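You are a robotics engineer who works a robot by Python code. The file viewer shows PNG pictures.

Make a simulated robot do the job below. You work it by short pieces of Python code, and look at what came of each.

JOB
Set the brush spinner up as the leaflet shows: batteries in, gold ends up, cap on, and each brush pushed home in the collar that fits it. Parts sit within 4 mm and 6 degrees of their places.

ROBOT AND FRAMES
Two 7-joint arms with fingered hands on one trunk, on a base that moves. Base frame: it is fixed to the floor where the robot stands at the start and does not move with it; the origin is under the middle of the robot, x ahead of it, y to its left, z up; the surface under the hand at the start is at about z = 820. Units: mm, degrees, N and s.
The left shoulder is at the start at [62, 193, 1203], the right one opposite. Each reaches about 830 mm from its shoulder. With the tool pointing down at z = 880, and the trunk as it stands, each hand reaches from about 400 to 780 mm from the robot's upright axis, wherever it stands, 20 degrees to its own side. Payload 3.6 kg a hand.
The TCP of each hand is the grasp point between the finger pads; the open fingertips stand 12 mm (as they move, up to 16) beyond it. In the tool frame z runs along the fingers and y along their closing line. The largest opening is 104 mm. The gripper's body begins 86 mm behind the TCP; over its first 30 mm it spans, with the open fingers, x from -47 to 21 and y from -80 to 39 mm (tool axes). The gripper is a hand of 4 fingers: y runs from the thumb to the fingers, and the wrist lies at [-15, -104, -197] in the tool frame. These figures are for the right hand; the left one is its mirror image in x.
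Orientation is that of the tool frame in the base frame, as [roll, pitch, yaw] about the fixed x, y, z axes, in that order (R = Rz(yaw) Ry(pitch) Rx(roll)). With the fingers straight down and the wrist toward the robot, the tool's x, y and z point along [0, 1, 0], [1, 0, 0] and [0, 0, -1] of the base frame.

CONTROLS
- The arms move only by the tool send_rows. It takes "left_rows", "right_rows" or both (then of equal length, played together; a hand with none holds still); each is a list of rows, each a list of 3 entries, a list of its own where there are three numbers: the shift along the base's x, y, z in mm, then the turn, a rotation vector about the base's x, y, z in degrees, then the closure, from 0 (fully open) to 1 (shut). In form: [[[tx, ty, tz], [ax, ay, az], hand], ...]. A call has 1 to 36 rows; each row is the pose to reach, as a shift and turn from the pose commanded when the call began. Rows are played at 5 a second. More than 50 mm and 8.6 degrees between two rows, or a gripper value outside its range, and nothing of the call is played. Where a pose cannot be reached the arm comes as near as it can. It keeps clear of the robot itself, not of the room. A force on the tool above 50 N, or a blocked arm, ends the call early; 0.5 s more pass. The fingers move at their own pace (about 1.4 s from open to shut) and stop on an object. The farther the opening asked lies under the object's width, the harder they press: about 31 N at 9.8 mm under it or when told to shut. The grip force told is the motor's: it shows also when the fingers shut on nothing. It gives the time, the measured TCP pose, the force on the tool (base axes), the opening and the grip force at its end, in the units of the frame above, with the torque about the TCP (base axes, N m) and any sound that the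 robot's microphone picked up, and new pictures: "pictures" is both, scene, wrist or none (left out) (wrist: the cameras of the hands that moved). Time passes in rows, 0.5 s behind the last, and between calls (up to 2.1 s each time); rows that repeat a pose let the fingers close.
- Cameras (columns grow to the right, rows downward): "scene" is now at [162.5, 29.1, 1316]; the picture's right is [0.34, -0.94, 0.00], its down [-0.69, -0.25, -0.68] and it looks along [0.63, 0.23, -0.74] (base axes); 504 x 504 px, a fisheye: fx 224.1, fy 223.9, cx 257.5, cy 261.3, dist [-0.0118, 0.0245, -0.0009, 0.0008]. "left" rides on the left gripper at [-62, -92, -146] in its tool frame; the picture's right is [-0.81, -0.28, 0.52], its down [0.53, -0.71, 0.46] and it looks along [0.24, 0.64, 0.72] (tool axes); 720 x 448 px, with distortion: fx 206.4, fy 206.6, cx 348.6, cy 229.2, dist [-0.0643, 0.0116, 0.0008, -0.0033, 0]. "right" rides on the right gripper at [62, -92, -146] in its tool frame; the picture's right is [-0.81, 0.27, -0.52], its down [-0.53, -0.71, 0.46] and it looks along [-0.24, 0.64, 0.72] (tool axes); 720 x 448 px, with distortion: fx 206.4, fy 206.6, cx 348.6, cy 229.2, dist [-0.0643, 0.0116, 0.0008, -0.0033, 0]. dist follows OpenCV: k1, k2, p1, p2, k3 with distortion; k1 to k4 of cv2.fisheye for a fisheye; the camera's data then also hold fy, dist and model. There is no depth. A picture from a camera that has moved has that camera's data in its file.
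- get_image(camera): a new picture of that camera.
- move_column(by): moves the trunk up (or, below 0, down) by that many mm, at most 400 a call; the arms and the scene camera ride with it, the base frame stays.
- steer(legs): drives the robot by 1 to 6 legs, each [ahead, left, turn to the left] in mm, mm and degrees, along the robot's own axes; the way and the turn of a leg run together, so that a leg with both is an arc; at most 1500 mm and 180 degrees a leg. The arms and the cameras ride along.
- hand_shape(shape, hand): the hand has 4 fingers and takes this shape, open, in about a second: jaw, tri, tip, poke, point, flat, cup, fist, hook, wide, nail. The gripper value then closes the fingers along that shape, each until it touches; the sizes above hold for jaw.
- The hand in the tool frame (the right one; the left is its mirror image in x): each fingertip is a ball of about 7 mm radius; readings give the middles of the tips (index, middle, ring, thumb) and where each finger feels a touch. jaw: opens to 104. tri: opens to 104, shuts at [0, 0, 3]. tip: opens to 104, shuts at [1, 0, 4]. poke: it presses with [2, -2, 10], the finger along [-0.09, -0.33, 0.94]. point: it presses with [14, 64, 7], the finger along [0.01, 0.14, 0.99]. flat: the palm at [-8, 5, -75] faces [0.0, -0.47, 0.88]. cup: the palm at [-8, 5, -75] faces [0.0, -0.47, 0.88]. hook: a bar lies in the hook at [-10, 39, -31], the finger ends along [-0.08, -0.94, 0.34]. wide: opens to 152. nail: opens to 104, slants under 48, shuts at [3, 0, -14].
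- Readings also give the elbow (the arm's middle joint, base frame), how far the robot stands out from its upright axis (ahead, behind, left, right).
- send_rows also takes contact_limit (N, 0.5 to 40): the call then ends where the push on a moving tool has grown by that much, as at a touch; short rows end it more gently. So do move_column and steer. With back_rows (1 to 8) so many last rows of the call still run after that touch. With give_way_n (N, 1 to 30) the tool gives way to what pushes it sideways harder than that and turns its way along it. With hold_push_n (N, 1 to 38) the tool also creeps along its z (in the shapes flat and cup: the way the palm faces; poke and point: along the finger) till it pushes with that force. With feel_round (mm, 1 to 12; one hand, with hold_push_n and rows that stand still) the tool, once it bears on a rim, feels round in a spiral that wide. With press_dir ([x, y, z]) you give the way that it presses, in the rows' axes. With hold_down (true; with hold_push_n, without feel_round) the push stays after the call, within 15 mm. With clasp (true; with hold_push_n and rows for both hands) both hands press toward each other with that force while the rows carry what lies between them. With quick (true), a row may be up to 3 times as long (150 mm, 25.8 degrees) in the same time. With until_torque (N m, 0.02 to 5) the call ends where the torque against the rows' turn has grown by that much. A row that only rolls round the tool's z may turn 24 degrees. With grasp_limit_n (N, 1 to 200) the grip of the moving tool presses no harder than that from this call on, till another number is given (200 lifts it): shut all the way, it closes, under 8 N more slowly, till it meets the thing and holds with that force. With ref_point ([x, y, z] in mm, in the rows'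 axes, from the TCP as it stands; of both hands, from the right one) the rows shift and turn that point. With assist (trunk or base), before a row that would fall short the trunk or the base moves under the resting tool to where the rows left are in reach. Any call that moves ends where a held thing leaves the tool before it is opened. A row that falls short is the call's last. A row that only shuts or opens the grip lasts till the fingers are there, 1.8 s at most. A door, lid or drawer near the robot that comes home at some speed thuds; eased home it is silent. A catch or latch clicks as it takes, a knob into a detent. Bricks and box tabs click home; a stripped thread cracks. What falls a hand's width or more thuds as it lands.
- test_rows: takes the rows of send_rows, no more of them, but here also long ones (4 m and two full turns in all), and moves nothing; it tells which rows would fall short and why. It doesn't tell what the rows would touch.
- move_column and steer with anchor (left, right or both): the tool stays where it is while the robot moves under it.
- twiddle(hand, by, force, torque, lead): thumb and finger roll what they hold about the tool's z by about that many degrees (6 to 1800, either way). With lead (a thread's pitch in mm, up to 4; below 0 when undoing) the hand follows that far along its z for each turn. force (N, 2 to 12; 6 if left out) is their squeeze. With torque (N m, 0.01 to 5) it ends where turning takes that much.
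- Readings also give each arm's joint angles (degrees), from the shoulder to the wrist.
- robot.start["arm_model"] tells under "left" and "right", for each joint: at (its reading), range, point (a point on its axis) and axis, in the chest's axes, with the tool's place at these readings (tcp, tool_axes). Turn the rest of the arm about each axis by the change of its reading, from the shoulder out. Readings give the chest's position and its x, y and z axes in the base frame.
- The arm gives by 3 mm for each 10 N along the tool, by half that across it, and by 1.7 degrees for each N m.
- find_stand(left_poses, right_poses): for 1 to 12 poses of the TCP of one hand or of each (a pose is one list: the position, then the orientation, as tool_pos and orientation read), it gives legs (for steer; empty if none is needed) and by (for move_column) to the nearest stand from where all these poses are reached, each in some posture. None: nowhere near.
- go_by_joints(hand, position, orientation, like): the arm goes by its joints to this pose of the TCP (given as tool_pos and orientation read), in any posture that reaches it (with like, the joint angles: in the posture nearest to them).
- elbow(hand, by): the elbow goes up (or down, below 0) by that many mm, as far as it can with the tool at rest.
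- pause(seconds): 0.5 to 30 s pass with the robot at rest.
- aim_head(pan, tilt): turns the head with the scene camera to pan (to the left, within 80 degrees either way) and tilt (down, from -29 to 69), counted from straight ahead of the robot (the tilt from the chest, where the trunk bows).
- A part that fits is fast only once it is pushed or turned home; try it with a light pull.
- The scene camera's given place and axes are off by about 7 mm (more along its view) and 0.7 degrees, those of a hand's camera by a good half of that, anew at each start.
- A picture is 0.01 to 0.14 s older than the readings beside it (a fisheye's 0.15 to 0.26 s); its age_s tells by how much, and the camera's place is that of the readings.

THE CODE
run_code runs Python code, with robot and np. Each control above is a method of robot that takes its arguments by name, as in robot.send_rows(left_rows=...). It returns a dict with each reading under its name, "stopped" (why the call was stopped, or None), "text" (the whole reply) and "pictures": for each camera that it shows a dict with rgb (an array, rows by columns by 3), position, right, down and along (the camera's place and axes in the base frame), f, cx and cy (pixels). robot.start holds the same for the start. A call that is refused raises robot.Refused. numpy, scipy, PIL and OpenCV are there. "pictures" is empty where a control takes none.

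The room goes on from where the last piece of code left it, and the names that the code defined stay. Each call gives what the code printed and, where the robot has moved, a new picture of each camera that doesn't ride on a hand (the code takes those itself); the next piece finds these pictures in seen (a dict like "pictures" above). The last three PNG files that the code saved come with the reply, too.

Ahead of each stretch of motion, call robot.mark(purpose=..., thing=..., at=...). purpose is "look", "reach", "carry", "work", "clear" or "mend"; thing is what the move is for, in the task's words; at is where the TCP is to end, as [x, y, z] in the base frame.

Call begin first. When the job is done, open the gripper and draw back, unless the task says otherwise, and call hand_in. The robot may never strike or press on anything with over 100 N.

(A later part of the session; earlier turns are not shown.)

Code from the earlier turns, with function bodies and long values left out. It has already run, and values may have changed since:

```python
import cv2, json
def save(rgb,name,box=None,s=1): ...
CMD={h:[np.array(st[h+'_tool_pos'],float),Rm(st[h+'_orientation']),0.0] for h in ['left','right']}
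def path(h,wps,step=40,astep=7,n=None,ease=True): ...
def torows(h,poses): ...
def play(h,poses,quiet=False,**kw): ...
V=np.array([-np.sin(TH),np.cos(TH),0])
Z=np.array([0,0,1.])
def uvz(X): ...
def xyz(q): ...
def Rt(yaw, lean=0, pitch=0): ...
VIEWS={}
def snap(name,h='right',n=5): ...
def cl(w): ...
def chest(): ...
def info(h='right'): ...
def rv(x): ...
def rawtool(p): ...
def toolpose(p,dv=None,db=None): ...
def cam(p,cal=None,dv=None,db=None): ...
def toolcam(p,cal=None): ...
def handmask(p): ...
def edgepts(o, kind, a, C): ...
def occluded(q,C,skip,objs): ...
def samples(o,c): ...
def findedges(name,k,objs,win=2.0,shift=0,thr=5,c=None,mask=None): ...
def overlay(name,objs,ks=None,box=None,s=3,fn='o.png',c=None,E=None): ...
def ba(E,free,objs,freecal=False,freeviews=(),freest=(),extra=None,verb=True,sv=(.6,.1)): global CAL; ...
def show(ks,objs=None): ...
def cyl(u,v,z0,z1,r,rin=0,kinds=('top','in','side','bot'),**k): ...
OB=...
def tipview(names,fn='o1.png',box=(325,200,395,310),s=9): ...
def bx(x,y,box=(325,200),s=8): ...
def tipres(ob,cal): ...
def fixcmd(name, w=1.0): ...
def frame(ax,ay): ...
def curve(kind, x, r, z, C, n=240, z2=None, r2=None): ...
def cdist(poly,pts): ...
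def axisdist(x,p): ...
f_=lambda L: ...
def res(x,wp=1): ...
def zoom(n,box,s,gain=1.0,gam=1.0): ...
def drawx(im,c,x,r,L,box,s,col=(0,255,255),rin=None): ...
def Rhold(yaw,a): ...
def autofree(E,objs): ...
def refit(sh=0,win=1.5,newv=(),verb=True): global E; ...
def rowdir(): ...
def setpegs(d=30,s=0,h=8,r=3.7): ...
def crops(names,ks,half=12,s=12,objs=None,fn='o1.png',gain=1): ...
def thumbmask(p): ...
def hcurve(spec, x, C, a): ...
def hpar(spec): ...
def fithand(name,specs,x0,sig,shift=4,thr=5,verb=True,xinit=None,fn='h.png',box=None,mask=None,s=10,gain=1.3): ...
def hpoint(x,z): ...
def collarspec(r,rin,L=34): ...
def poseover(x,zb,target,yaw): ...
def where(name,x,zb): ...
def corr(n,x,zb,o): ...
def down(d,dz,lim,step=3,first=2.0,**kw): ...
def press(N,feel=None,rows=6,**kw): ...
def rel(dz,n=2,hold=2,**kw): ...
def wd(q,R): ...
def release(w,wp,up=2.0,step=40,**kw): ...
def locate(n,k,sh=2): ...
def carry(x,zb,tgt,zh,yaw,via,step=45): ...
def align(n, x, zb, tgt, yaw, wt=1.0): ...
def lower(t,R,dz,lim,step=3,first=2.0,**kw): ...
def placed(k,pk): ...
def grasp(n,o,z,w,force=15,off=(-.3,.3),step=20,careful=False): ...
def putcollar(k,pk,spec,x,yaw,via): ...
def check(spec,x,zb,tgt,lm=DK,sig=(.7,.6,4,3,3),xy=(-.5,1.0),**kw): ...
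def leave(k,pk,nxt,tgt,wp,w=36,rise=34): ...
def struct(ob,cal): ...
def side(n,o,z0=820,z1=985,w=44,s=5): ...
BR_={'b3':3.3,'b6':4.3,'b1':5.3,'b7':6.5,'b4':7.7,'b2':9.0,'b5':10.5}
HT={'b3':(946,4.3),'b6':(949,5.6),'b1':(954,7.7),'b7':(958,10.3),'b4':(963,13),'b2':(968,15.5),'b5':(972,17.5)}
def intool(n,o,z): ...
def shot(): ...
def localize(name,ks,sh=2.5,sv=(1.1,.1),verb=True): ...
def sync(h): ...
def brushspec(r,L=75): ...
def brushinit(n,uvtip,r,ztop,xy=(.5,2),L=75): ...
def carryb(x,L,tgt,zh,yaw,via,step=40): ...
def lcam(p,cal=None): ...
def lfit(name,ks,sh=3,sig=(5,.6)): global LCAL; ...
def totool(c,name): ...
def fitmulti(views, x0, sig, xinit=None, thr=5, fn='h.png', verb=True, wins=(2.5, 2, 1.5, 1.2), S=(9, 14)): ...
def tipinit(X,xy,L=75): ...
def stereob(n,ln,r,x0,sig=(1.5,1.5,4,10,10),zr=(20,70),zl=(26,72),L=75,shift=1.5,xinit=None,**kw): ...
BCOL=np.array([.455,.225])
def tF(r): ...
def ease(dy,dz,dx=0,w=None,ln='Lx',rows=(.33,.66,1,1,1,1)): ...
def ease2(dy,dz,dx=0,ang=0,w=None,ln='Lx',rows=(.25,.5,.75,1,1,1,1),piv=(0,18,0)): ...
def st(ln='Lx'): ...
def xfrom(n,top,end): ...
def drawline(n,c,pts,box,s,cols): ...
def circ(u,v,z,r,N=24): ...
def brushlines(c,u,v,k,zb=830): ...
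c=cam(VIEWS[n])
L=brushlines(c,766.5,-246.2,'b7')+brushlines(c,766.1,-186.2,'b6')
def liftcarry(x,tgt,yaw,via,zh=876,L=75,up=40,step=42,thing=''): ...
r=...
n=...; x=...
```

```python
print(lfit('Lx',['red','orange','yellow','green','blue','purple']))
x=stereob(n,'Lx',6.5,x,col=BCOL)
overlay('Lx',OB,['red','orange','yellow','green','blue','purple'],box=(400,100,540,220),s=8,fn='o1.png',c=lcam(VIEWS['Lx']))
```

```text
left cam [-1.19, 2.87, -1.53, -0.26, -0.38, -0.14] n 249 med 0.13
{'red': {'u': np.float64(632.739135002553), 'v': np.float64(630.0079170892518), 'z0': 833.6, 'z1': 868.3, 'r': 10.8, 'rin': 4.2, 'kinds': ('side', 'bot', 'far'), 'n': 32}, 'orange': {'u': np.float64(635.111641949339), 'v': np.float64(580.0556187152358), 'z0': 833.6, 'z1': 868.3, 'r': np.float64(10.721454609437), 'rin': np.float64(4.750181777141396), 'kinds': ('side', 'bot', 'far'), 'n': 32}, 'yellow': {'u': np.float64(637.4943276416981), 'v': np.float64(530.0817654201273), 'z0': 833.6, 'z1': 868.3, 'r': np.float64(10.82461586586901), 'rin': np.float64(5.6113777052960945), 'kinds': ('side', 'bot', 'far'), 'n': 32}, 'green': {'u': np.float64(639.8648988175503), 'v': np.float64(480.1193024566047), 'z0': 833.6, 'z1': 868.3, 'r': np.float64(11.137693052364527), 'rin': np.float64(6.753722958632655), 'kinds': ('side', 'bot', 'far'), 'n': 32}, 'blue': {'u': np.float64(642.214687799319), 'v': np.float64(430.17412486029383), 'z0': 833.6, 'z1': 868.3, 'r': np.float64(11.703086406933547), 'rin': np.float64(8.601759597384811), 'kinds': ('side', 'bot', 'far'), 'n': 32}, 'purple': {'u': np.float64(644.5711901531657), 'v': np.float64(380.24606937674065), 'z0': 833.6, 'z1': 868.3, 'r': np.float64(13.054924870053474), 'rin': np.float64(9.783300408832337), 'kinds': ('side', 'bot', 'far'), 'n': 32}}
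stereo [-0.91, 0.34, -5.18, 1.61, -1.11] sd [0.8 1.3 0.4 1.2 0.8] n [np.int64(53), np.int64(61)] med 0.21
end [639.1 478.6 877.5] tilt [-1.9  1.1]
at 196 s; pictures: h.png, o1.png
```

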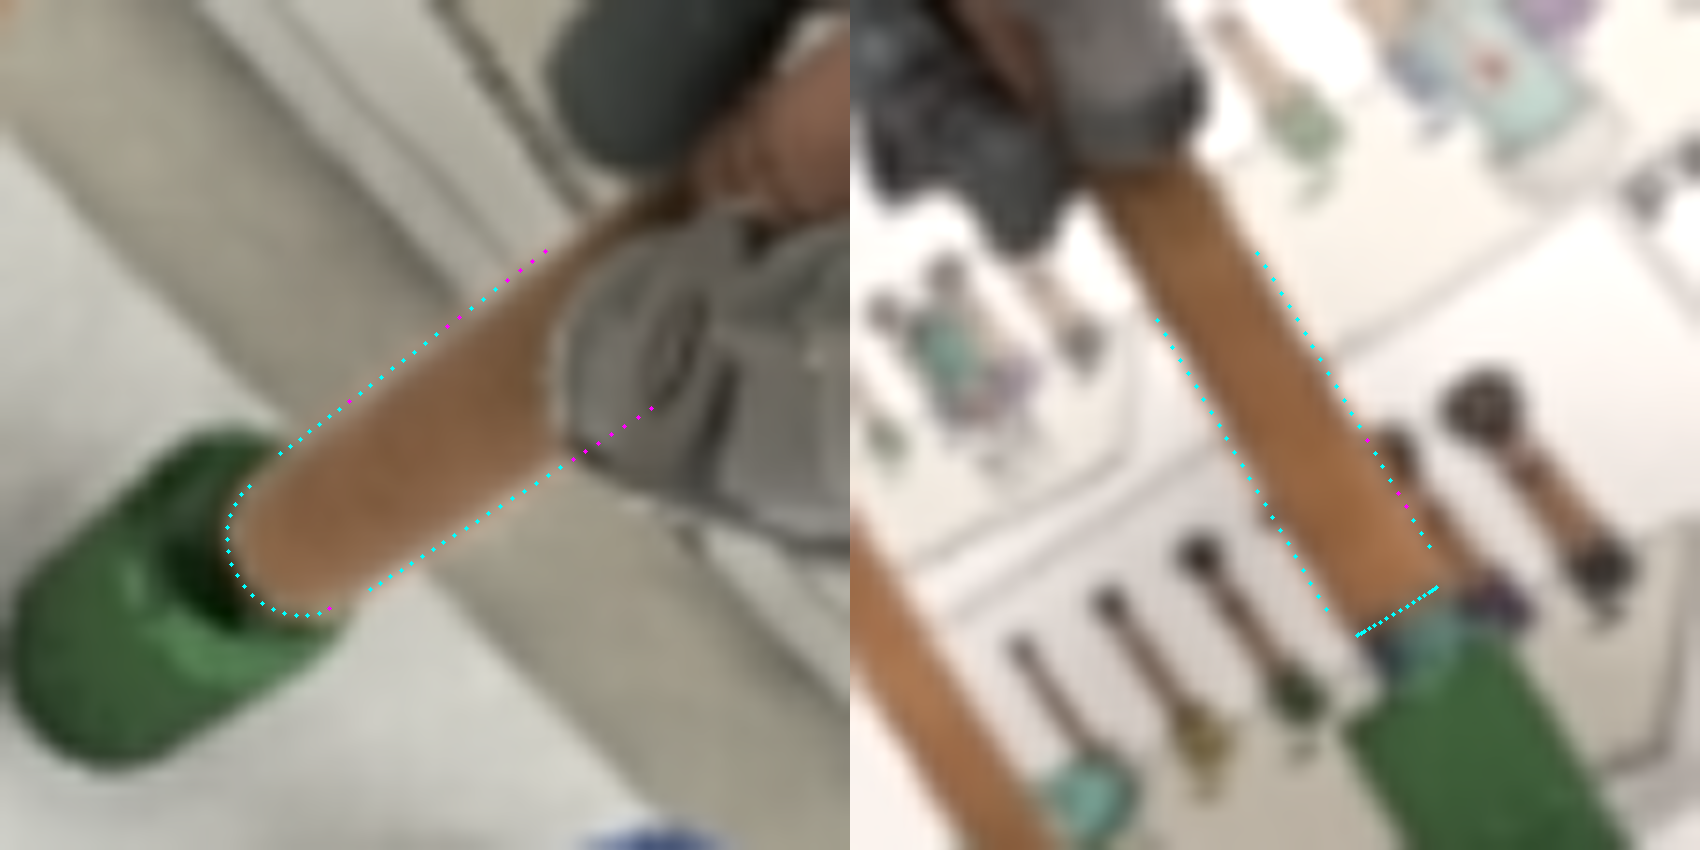

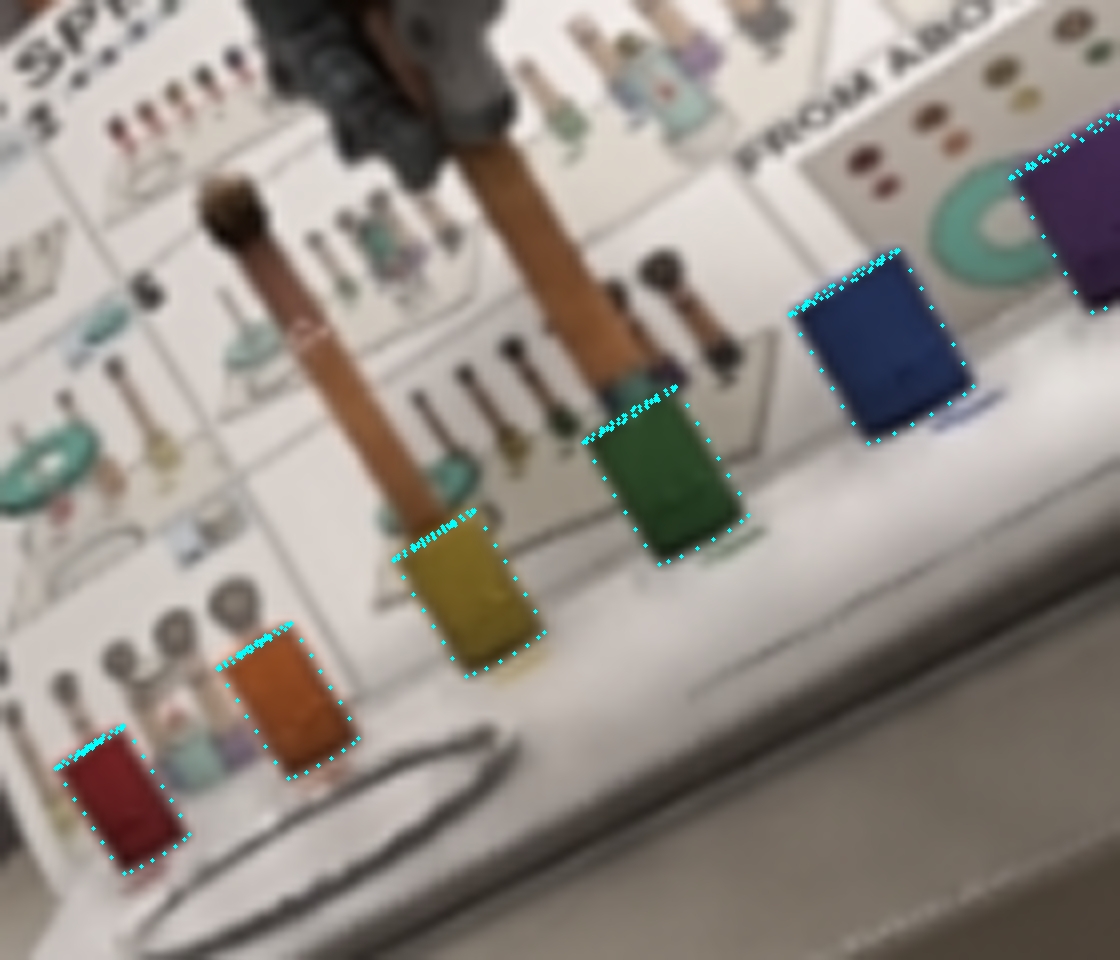

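```python
def insert(n,x,tgt,yaw,zend=844.5,L=75,lim=4.0,thing=''):
    t,R,z=align(n,x,L,tgt,yaw); c_=CMD['right'][2]
    robot.mark(purpose='work',thing=thing,at=(t-Z*(z-847)).tolist())
    zs=np.r_[1.5,3,np.arange(6,z-zend-.5,3.5),z-zend]
    r=play('right',[(t-Z*d,R,c_) for d in zs],contact_limit=lim); info()
    print('end z',round(z-(t[2]-r['right_tool_pos'][2]),1)); return r
def look(ln='Lx',lb=(410,80,540,210)):
    n=shot(); snap(ln,'left',6)
    save(np.hstack([zoom(n,(280,205,400,325),7,1.2,.85),cv2.resize(zoom(ln,lb,7),(840,840))]),'o1.png'); return n
r=insert(n,x,OB['green'],22,thing='brush into the green collar'); n=look()
```

```text
offset [ 0.6 -2.3  1.4] [0.31, -0.22, 0.11]
t 199.1 stopped stopped in row 11 (right hand): the force on the tool changed by as much as was asked; the commanded pose now lies on the row's line, as far along as the tool got [('heard', 'snap')]
  right [531.9, 598.4, 921.0] [178.4, -1.0, 123.4] F [-0.5, -0.2, 1.0] T [-0.03, -0.01, -0.01] w 8.1 g 11.0 elb [454.3, 242.6, 1044.2]
tcp [638.8 482.6 921. ] cmd [638.8 482.6 921. ] elbow [ 493.   148.9 1044.2] q [80.9, 16.3, -62.3, 96.5, 24.6, -87.2, 58.3] tips [[8.7, 6.7, 3.3], [-9.2, 9.6, 3.4], [-25.0, -4.4, -65.2], [0.3, -9.4, 1.8]] {'right_touch': [[3.8, 3.7, 2.8], [-5.2, 6.5, 4.7], None, [-1.4, -4.7, 2.4]]}
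end z 847.7
at 199 s; pictures: scene, o1.png
```

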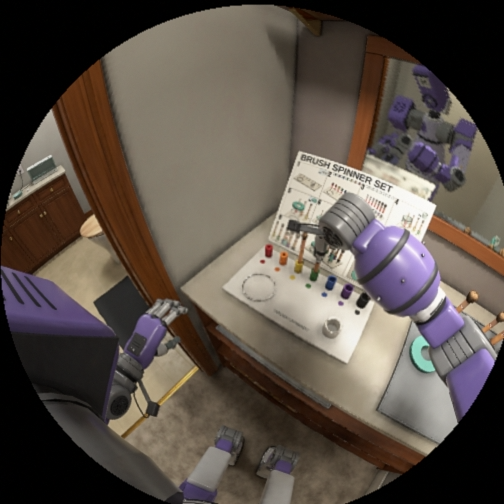

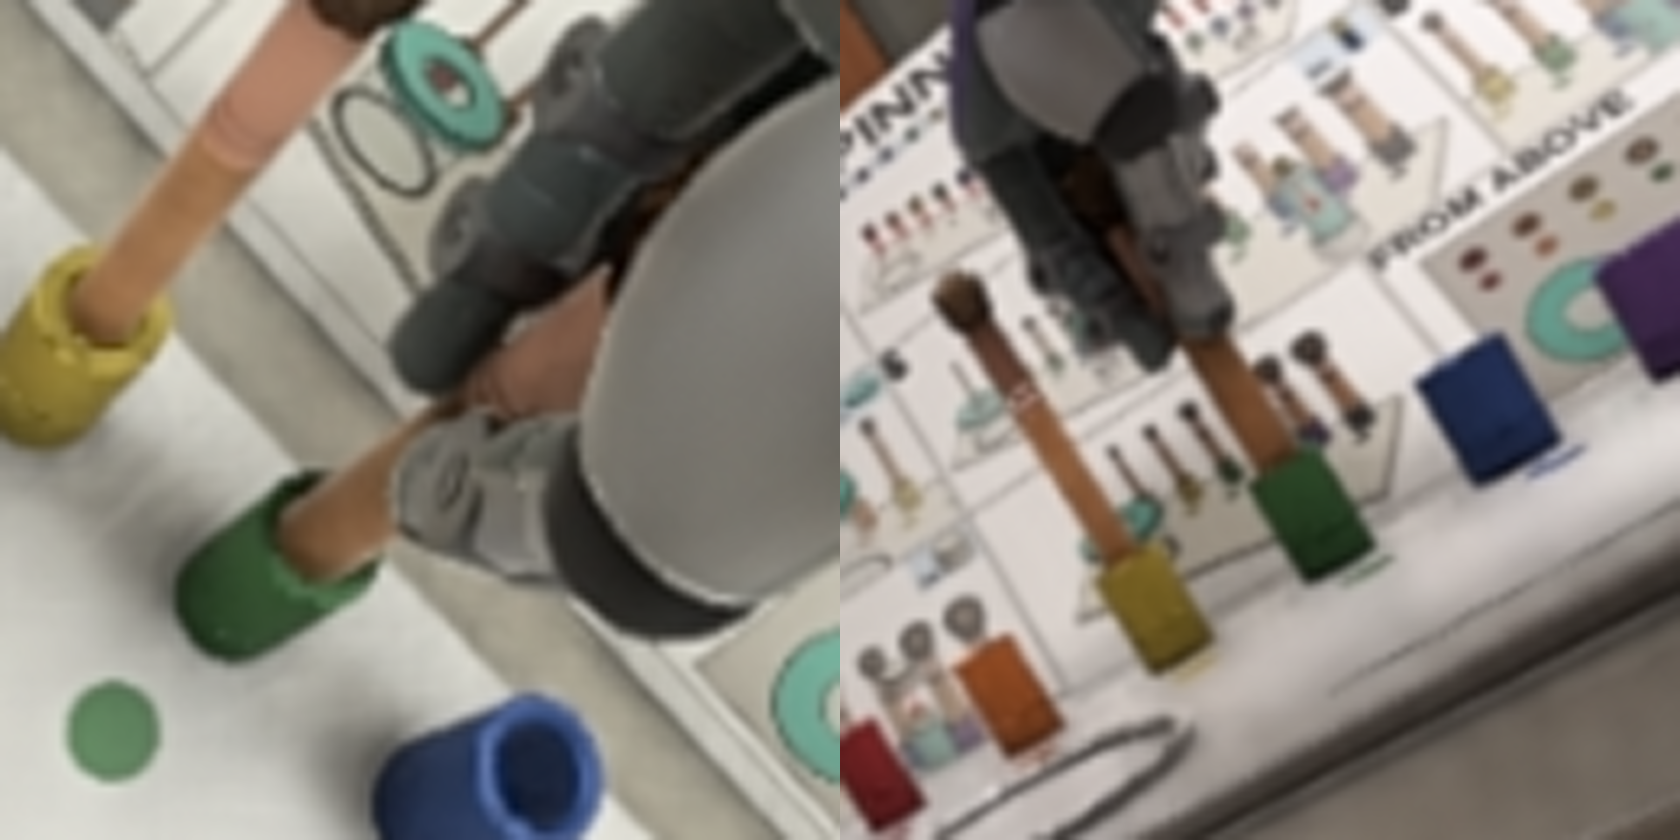

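```python
def standing(n,ln,k,r,zr=(-25,48),zl=(-25,50),fn='h.png'):
    o=OB[k]; x0=xfrom(n,[o['u'],o['v'],922],[o['u'],o['v'],847])
    cl_=totool(lcam(VIEWS[ln]),n); cr=toolcam(VIEWS[n]); m=thumbmask(VIEWS[n])
    sr=[('l',r,*zr),('r',r,*zr)]; sl=[('l',r,*zl),('r',r,*zl)]
    x=fitmulti([(cr,sr,m,2),(cl_,sl,None,2)],x0,[6,6,.01,10,10],col=BCOL,fn=fn)
    w,a=where(n,x,75); print(k,'foot off',np.round([w[0]-o['u'],w[1]-o['v']],1),'tilt',np.round(np.degrees(a[:2]),1)); return x
localize(n,['dY','dO','dG','dB','dP','dK','blue','purple','black','orange'])
_=lfit('Lx',['red','orange','blue','purple'])
xs=standing(n,'Lx','yellow',5.3,zr=(3,48),zl=(3,50))
def pull(dz=3.5,lb=(430,110,530,190)):
    a=zoom('Lx',lb,8); p0,R,c_=CMD['right']
    r=play('right',[(p0+Z*dz*s,R,c_) for s in (.5,1,1,1)]); print('mean F',r.get('right_mean force')); snap('Lp','left',6); b=zoom('Lp',lb,8)
    save(np.hstack([a,b]),'o1.png'); return p0
pd=pull()
```

```text
localized on 10 [0.54, -0.26, 0.8, 0.04, -0.05, -0.03]
left cam [-1.79, 3.72, -2.1, -0.25, -0.46, -0.26] n 168 med 0.13
stereo [44.56, 18.84, -2.42, -1.07, -1.36] sd [0.4 1.9 0.  4.  0.9] n [np.int64(44), np.int64(46)] med 0.19
yellow foot off [5.2 0.9] tilt [2.6 0.6]
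t 200.0 stopped None []
  right [533.2, 596.7, 923.8] [178.4, -1.1, 123.4] F [0.1, 0.1, 0.5] T [-0.01, -0.02, 0.0] w 7.3 g 11.1 elb [456.1, 238.8, 1042.3]
mean F [0.28, -0.25, -0.32]
at 200 s; pictures: scene, h.png, o1.png
```

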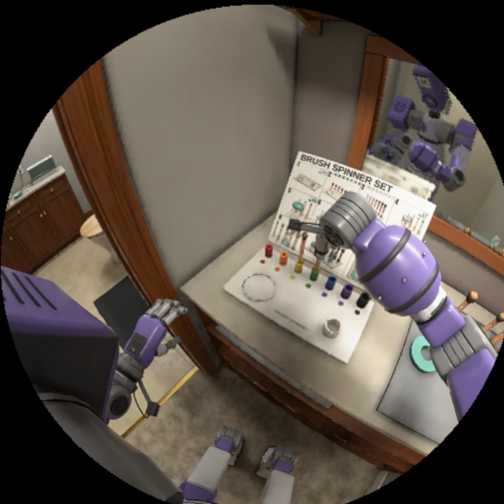

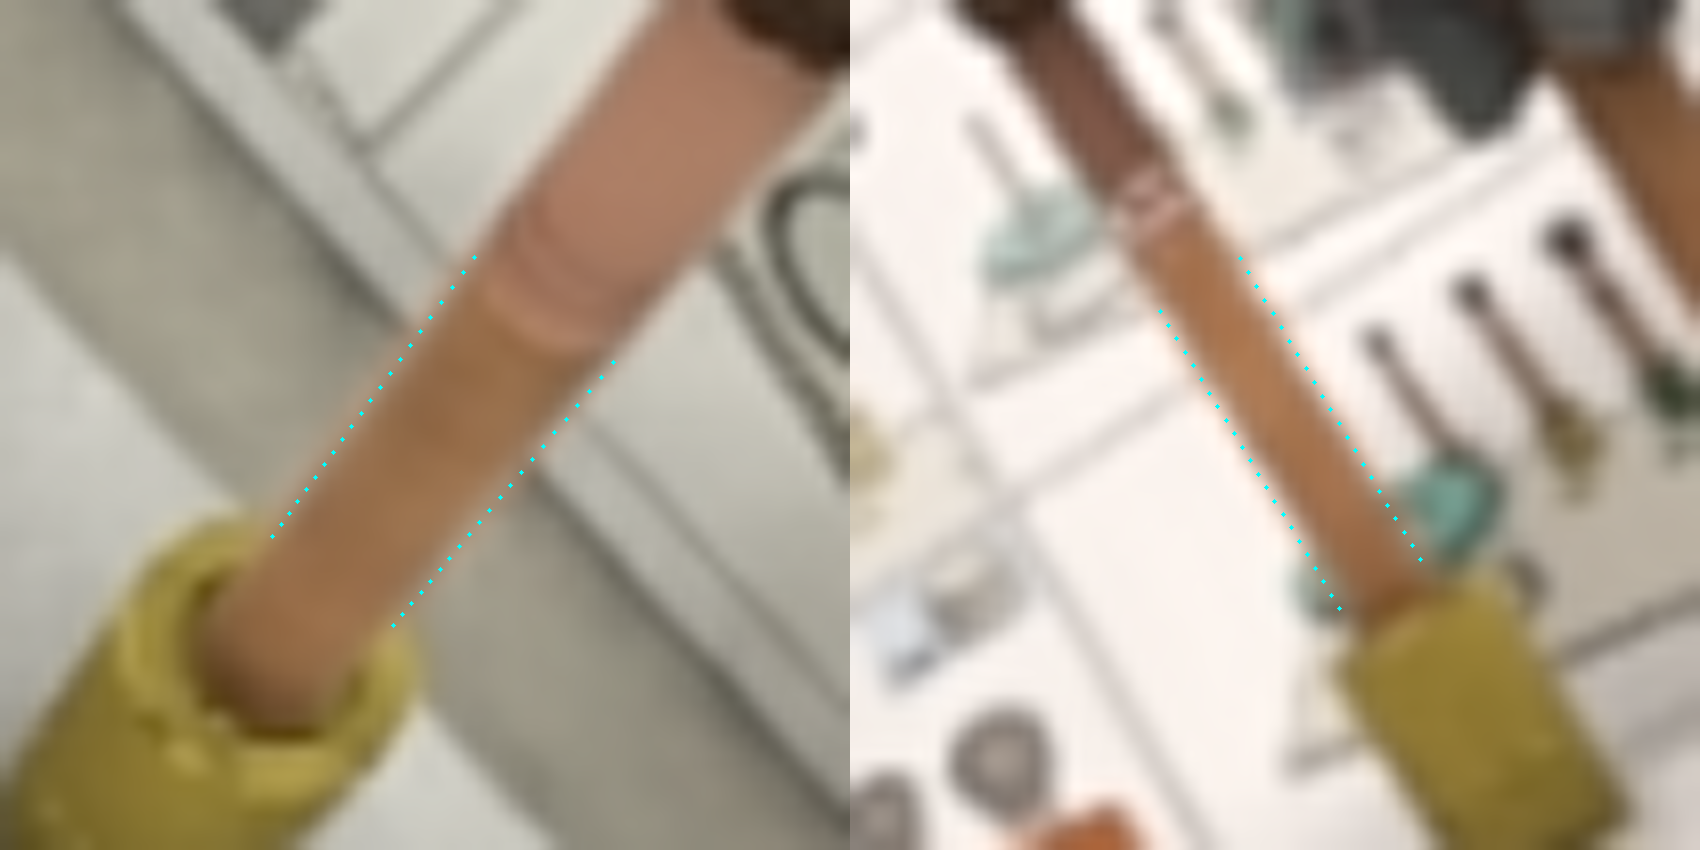

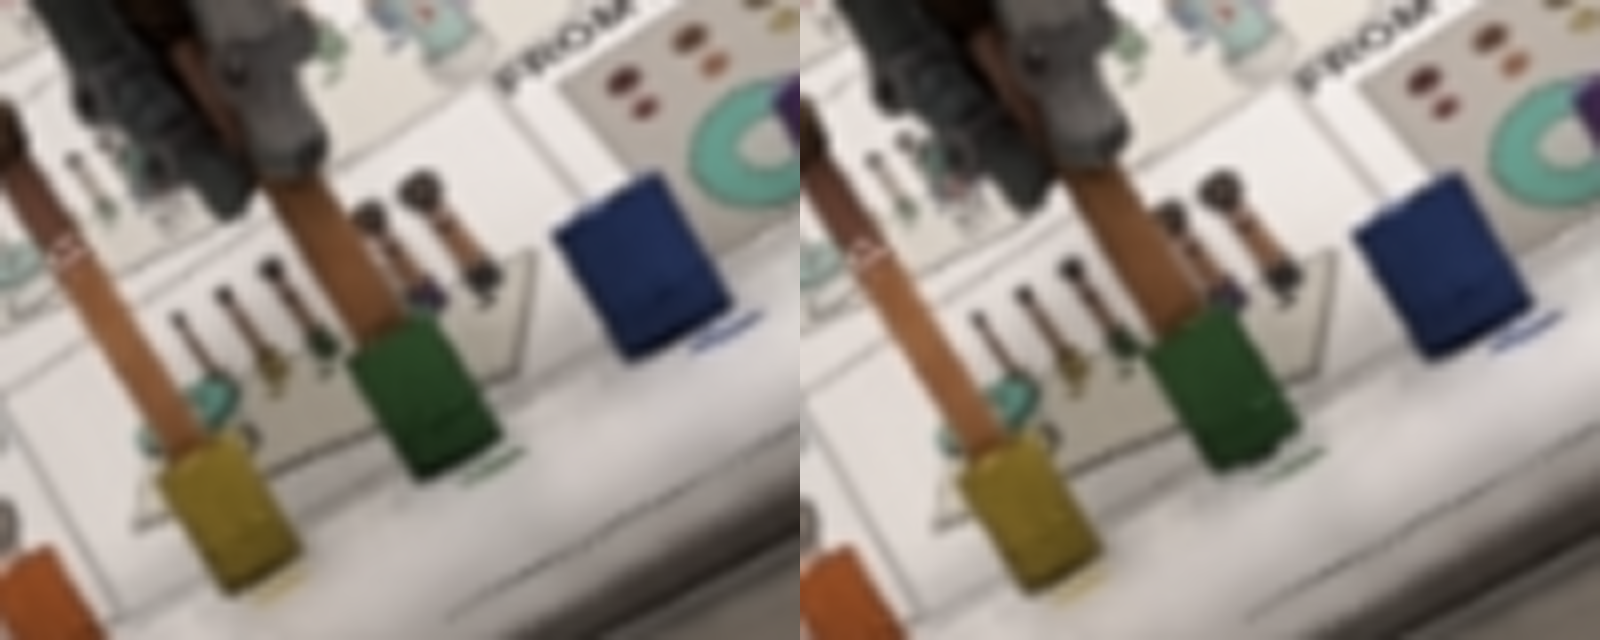

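```python
def leave(pd,w,ztop,via,goal,Rg,thing,nextthing,zg,down=0.5,step=42):
    p0,R0,c_=CMD['right']; q=uvz(pd)
    first=([(p0+(pd-p0)*.6,R0,c_),(pd-Z*down,R0,c_),(pd-Z*down,R0,c_)] if np.linalg.norm(pd-p0)>.5 else [])+[(pd-Z*down,R0,cl(w))]
    wp=[(xyz([q[0],q[1],(q[2]+ztop)/2]),R0,None),(xyz([q[0]-1,q[1]-4,ztop]),R0,None)]+[(xyz(a),b,None) for a,b in via]+[(xyz(goal),Rg,None)]
    old=list(CMD['right']); CMD['right']=list(first[-1]); ps=path('right',wp,step); CMD['right']=old
    tx=robot.test_rows(right_rows=torows('right',first+ps))['text']
    if not tx.startswith('every'): print(tx); return None
    k=[i for i,p_ in enumerate(ps) if p_[0][2]>ztop-8][0]
    robot.mark(purpose='clear',thing=thing,at=xyz([q[0]-1,q[1]-4,ztop]).tolist())
    r=play('right',first+ps[:k+1])
    if r['stopped']: return r
    robot.mark(purpose='reach',thing=nextthing,at=xyz([goal[0],goal[1],zg]).tolist())
    r=play('right',ps[k+1:]); info(); return r
o=OB['b4']
r=leave(pd,42,998,[([642,380,1018],Rt(17)),([665,180,1018],Rt(6)),([745,-35,1010],Rt(-4))],[o['u'],o['v'],984],Rt(-5),'brush in the green collar','brush for the blue collar',908)
if r:
    n=shot(); localize(n,['b2','b4','b5','b6','ring','neck','body','cap','bat1','bat2'])
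    c=cam(VIEWS[n]); L=sum([brushlines(c,OB[k]['u'],OB[k]['v'],k) for k in('b2','b4','b5')],[])
    save(drawline(n,c,L,(200,200,420,340),7,[(0,255,0)]*len(L)),'o1.png')
```

```text
t 202.9 stopped None []
  right [534.0, 582.7, 1006.6] [178.7, -0.9, 122.5] F [-0.1, 0.6, -0.9] T [0.0, -0.01, 0.0] w 41.8 g 0.1 elb [471.2, 248.5, 1077.4]
t 206.4 stopped None []
  right [763.9, 83.7, 985.1] [-179.6, 0.0, 96.6] F [1.3, -0.4, -0.8] T [-0.03, 0.03, -0.01] w 41.8 g 0.0 elb [399.8, -60.8, 1146.2]
tcp [765.5 -67.6 985.1] cmd [766.  -66.4 984. ] elbow [ 380.1 -138.  1146.2] q [58.4, 76.8, -24.8, 85.2, 62.9, -64.5, 25.7] tips [[9.5, 27.8, 4.0], [-7.3, 28.0, 4.6], [-24.7, -7.3, -55.9], [0.2, -28.7, 3.4]] {}
localized on 9 [1.4, 0.36, 0.36, -0.06, 0.0, 0.15]
at 206 s; pictures: scene, o1.png
```

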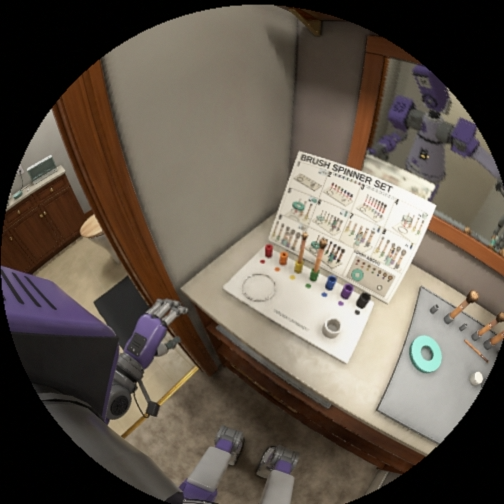

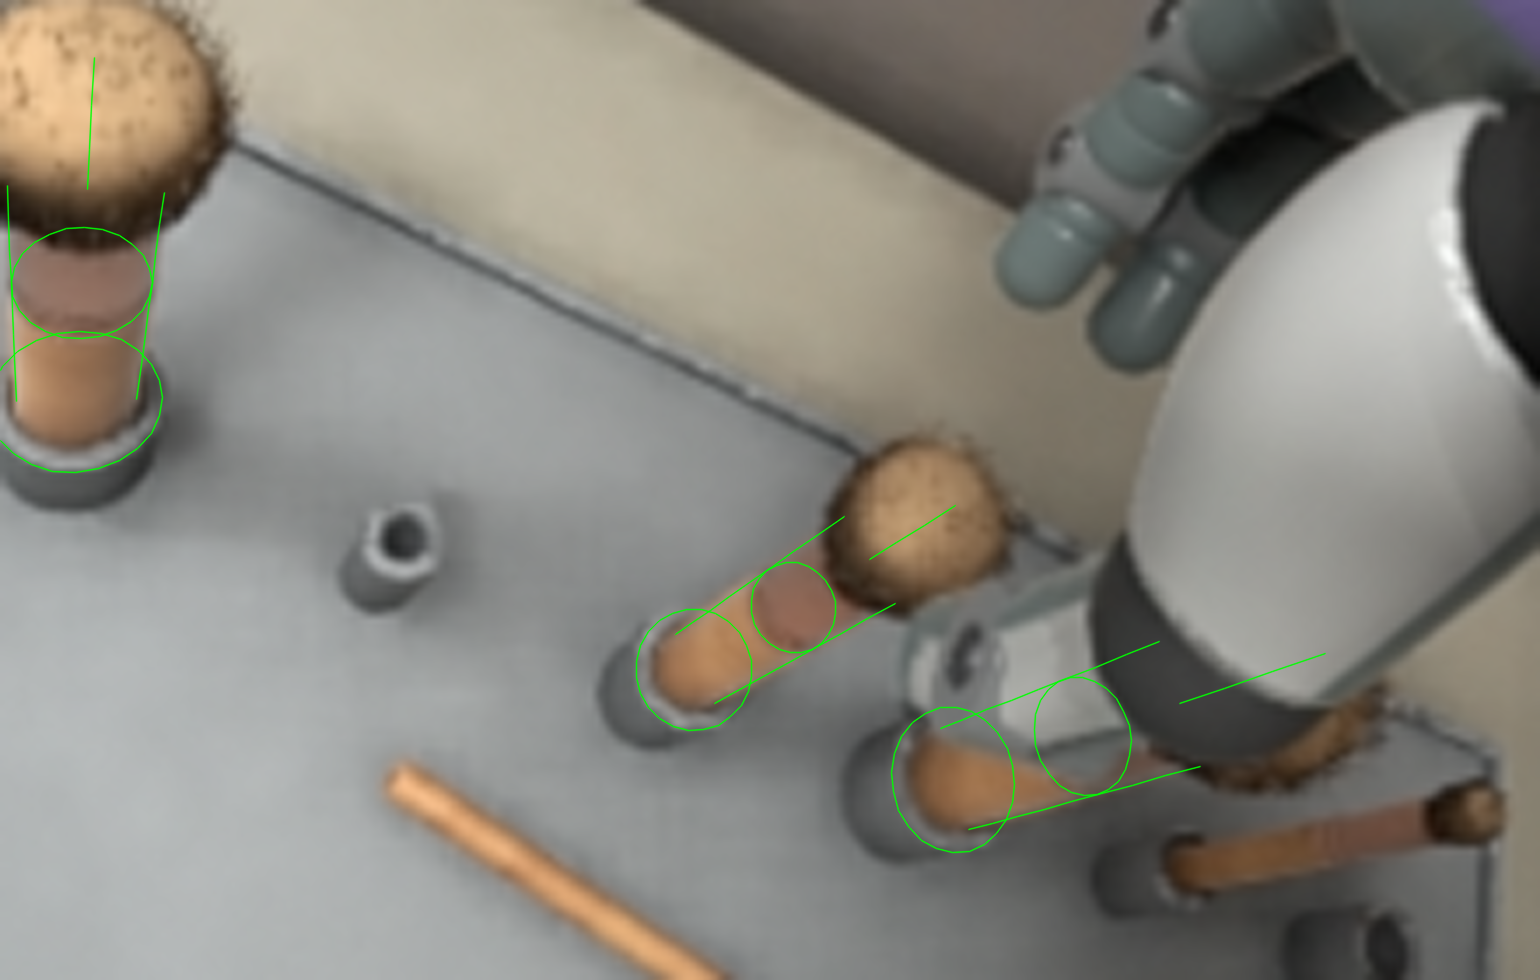

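```python
r=grasp(n,OB['b4'],908,6.0,force=13,off=(0.3,1.2),step=14,careful=True)
n=shot(); localize(n,['b2','ring','neck','body','cap','bat1','bat2'])
save(zoom(n,(280,190,440,350),6,1.4,.85),'o1.png'); print(intool(n,OB['b4'],904))
```

```text
offset [ 0.8 -1.   1.5] [-0.07, 0.41, 0.36]
t 210.0 stopped None []
  right [761.3, 85.1, 906.8] [-179.7, 0.0, 96.6] F [-0.2, 0.6, 0.1] T [0.04, 0.01, -0.01] w 41.8 g 0.0 elb [396.7, -57.0, 1129.4]
t 211.5 stopped None []
  right [761.5, 85.0, 906.9] [-179.7, 0.0, 96.5] F [0.5, -0.4, -0.6] T [-0.01, -0.03, -0.02] w 10.2 g 11.0 elb [396.7, -57.0, 1129.4]
tcp [763.4 -65.9 906.9] cmd [764.8 -66.6 908. ] elbow [ 377.8 -133.6 1129.4] q [51.1, 74.5, -29.1, 82.6, 59.5, -52.9, 29.0] tips [[9.0, 11.3, 3.7], [-9.2, 10.3, 3.7], [-24.8, -6.4, -61.7], [1.1, -11.1, 2.1]] {'right_touch': [[6.1, 8.6, 3.7], [-5.5, 7.1, 6.7], None, [0.1, -5.6, 1.8]]}
localized on 4 [0.5, 1.08, 0.9, -0.02, 0.02, 0.08]
[-0.3  1.2  3.8]
at 212 s; pictures: scene, o1.png
```

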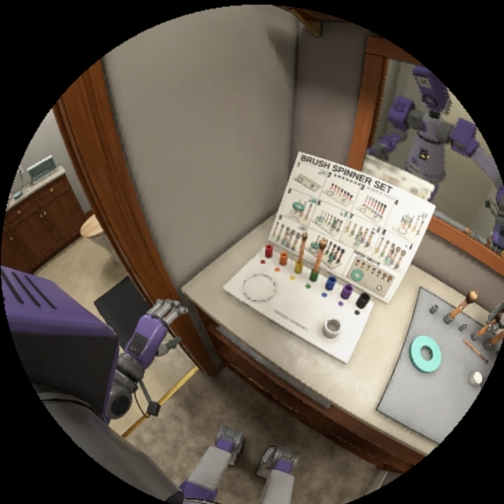

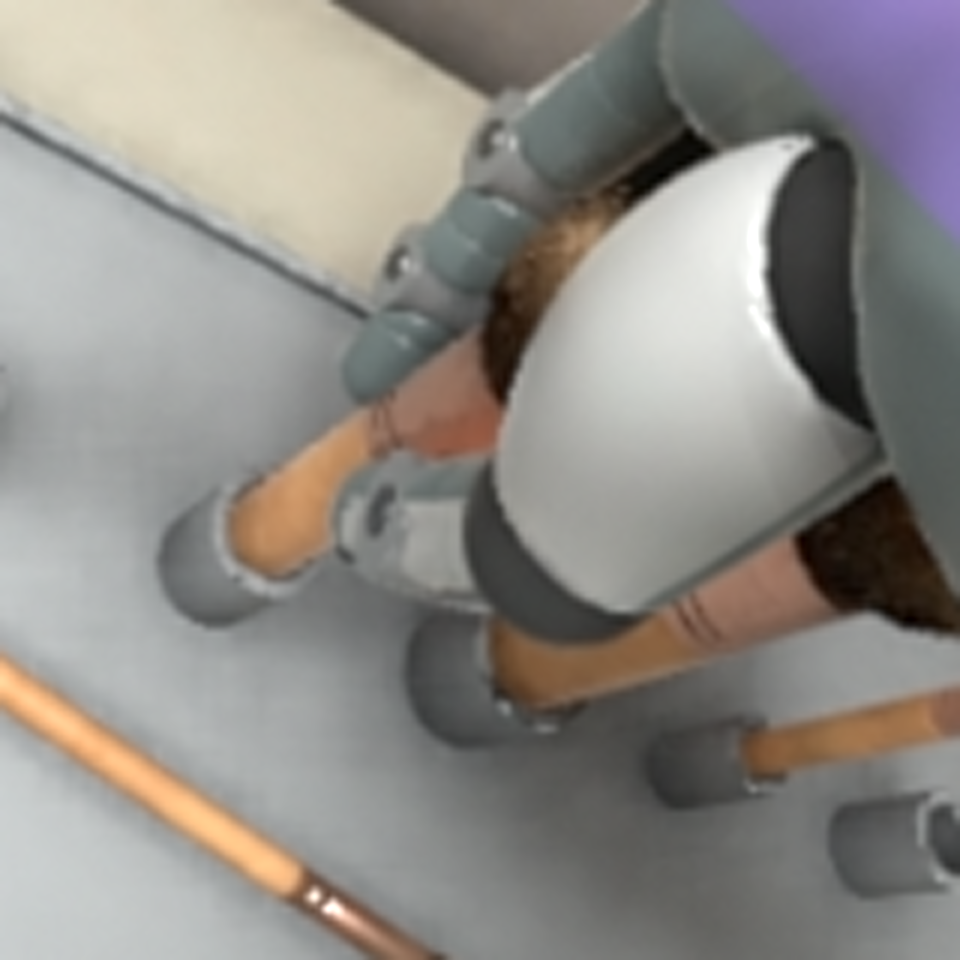

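```python
o=OB['b4']; x=xfrom(n,[o['u'],o['v'],905],[o['u'],o['v'],830]); print(x)
r=liftcarry(x,OB['blue'],18,[([745,-52,985],-5),([690,40,1000],-1),([650,200,998],7),([640,335,985],15)],thing='brush for the blue collar')
LM=['dY','dO','dG','dB','dP','dK','sock']
if r:
    n=shot(); snap('Lx','left',6); localize(n,LM+['purple','black','orange']); _=lfit('Lx',['red','orange','yellow','green','blue','purple'])
    x=stereob(n,'Lx',7.7,x,col=BCOL)
```

```text
[-0.3  1.2 -0.7 -0.3 -0. ]
t 216.0 stopped None []
  right [543.4, 546.8, 952.3] [-180.0, 0.1, 119.1] F [0.4, -0.3, -0.1] T [0.02, 0.01, -0.01] w 8.7 g 11.5 elb [465.3, 217.2, 1041.4]
tcp [640.  429.7 952.3] cmd [641.  430.1 953.8] elbow [ 498.8  121.8 1041.4] q [79.8, 21.2, -55.8, 104.7, 26.7, -96.6, 57.4] tips [[8.5, 10.0, 3.6], [-9.2, 10.3, 3.7], [-25.7, -3.9, -66.3], [-0.1, -12.8, 3.1]] {'right_touch': [[5.9, 7.2, 4.1], [-6.0, 6.8, 4.0], None, [0.0, -5.6, 2.7]]}
localized on 10 [-0.5, -0.05, 0.39, 0.04, -0.0, 0.01]
left cam [-1.49, 3.1, -1.77, -0.24, -0.42, -0.19] n 251 med 0.13
stereo [-0.4, 1.63, -0.3, 0.99, 0.76] sd [0.8 1.3 0.4 1.1 0.7] n [np.int64(58), np.int64(64)] med 0.15
end [639.9 430.  874.9] tilt [-1.2  0.4]
at 216 s; pictures: scene, h.png
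```

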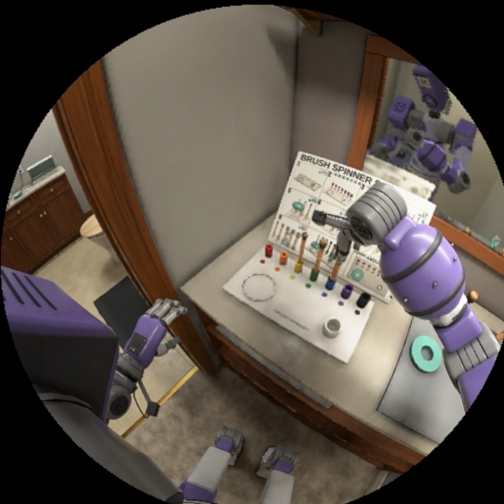

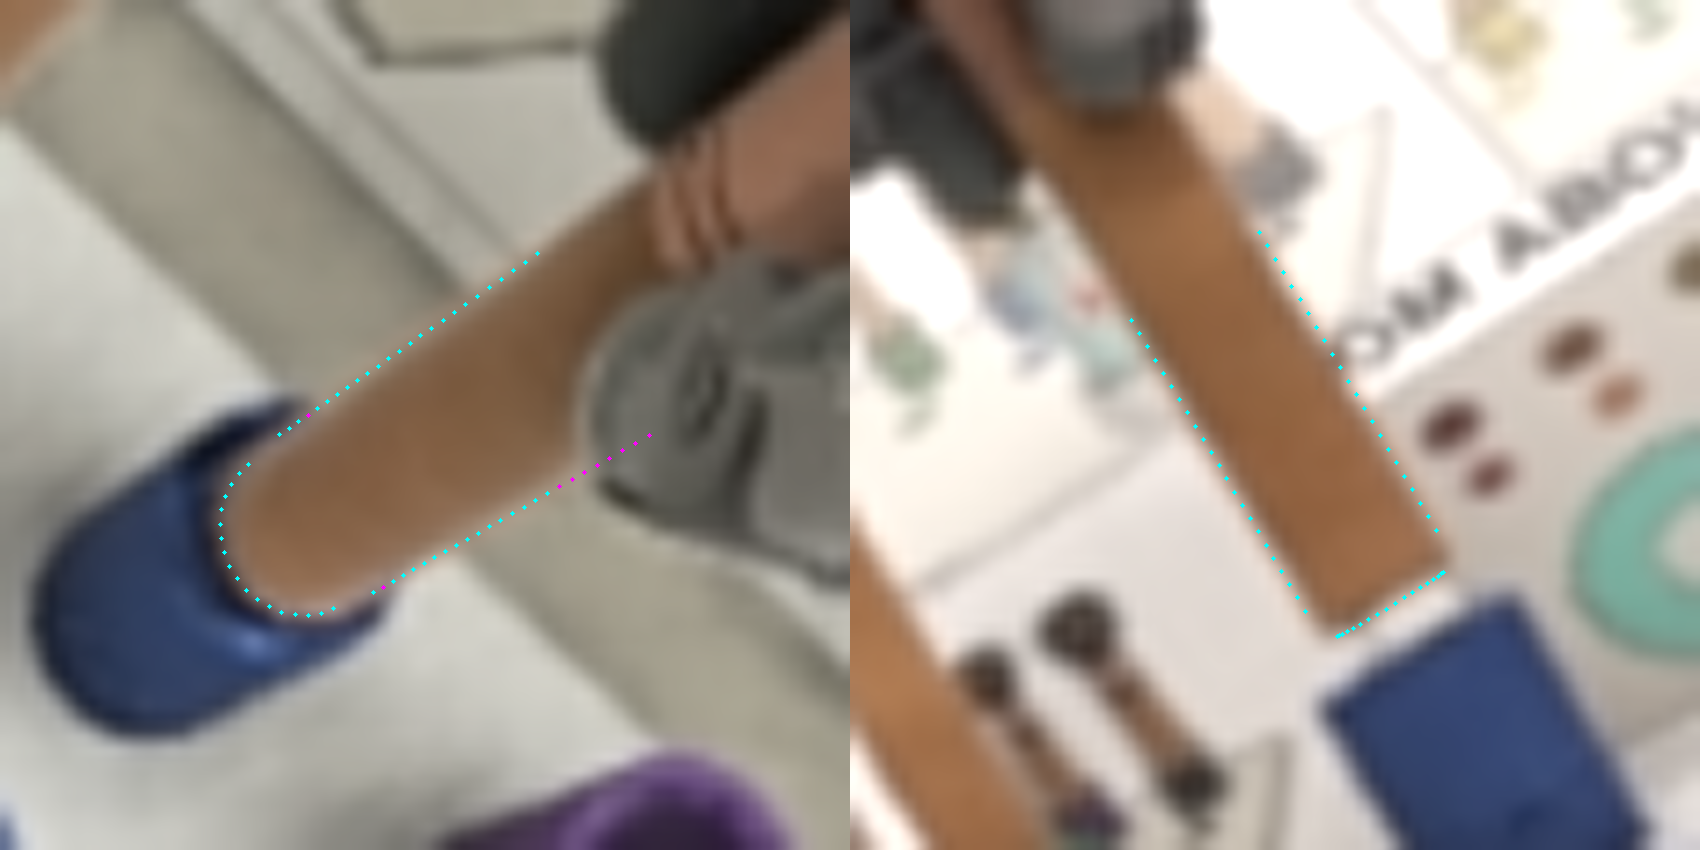

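```python
r=insert(n,x,OB['blue'],18,thing='brush into the blue collar'); n=look()
if r.get('heard'): pd=pull(lb=(450,95,550,175))
```

```text
offset [-1.3 -0.6 -0.7] [0.09, -0.3, -0.2]
t 218.8 stopped stopped in row 10 (right hand): the force on the tool changed by as much as was asked; the commanded pose now lies on the row's line, as far along as the tool got [('heard', 'snap')]
  right [544.0, 547.0, 924.6] [179.1, 0.5, 119.1] F [0.8, 0.3, 1.5] T [-0.01, -0.04, 0.0] w 9.2 g 11.7 elb [458.2, 209.2, 1032.8]
tcp [640.6 429.8 924.6] cmd [640.6 429.8 924.6] elbow [ 490.3  115.4 1032.8] q [77.7, 21.9, -58.4, 103.8, 23.7, -92.8, 58.6] tips [[8.5, 10.0, 3.6], [-9.2, 10.3, 3.7], [-25.7, -3.9, -66.3], [-0.1, -12.8, 3.1]] {'right_touch': [[4.9, 7.8, 3.3], [-4.8, 6.8, 5.9], None, [0.1, -7.3, 3.1]]}
end z 846.4
t 220.0 stopped None []
  right [544.2, 547.9, 927.5] [179.1, 0.5, 119.1] F [0.3, 0.6, -0.3] T [0.0, -0.02, 0.01] w 9.9 g 9.0 elb [458.2, 206.6, 1035.4]
mean F [0.24, 0.09, -0.24]
at 220 s; pictures: scene, o1.png
```

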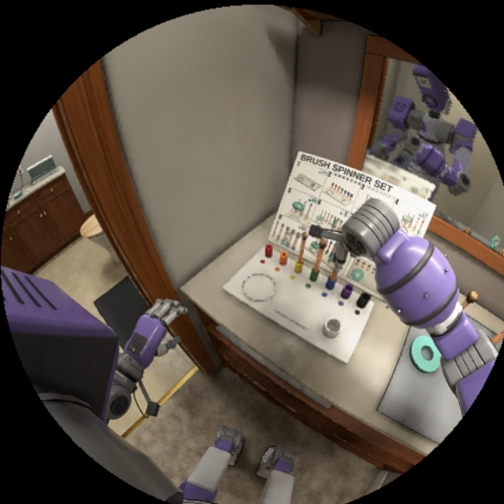

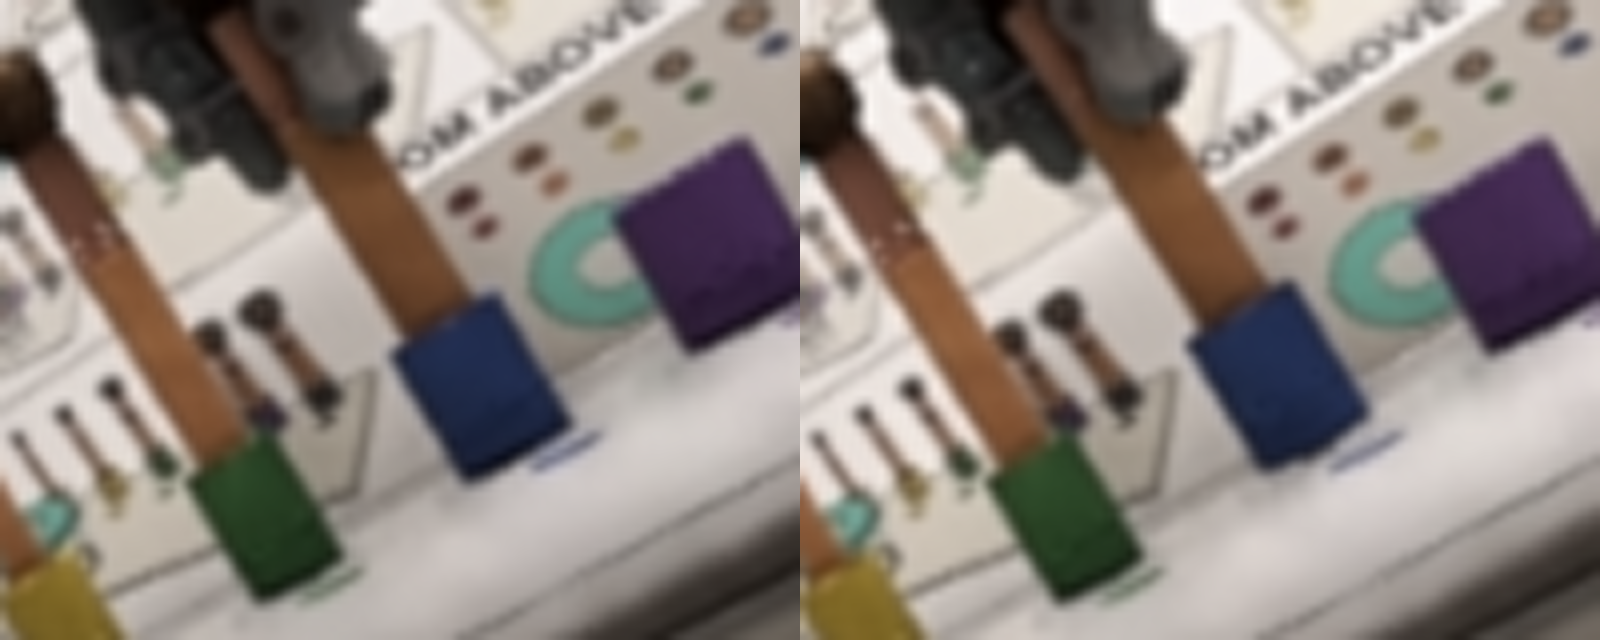

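```python
o=OB['b2']
r=leave(pd,46,1003,[([650,320,1020],Rt(13)),([700,160,1020],Rt(5,2)),([755,68,1008],Rt(1,4))],[o['u'],o['v'],988],Rt(0,4),'brush in the blue collar','brush for the purple collar',913)
if r:
    n=shot(); localize(n,['b2','b5','b6','ring','neck','body','cap','bat1','bat2'])
    c=cam(VIEWS[n]); L=sum([brushlines(c,OB[k]['u'],OB[k]['v'],k) for k in('b2','b5')],[])
    save(drawline(n,c,L,(240,200,460,380),6,[(0,255,0)]*len(L)),'o1.png')
```

```text
t 223.0 stopped None []
  right [545.2, 534.1, 1008.6] [179.3, 0.4, 118.4] F [0.8, 0.3, -0.9] T [-0.03, 0.0, 0.02] w 46.3 g 0.1 elb [474.1, 216.7, 1065.6]
t 225.7 stopped None []
  right [741.3, 204.5, 988.5] [-179.8, -4.1, 101.3] F [0.0, 0.1, 0.0] T [-0.01, -0.01, 0.0] w 46.3 g 0.1 elb [425.3, -18.8, 1104.5]
tcp [767.   55.3 988.5] cmd [765.6  53.5 988. ] elbow [ 413.4 -101.8 1104.5] q [62.8, 64.4, -23.5, 94.9, 53.8, -74.6, 33.9] tips [[8.4, 30.1, 3.9], [-7.7, 30.5, 2.3], [-25.1, -6.2, -56.6], [-0.4, -30.8, 2.9]] {}
localized on 5 [0.01, -0.4, -0.18, -0.03, 0.02, 0.1]
at 226 s; pictures: scene, o1.png
```

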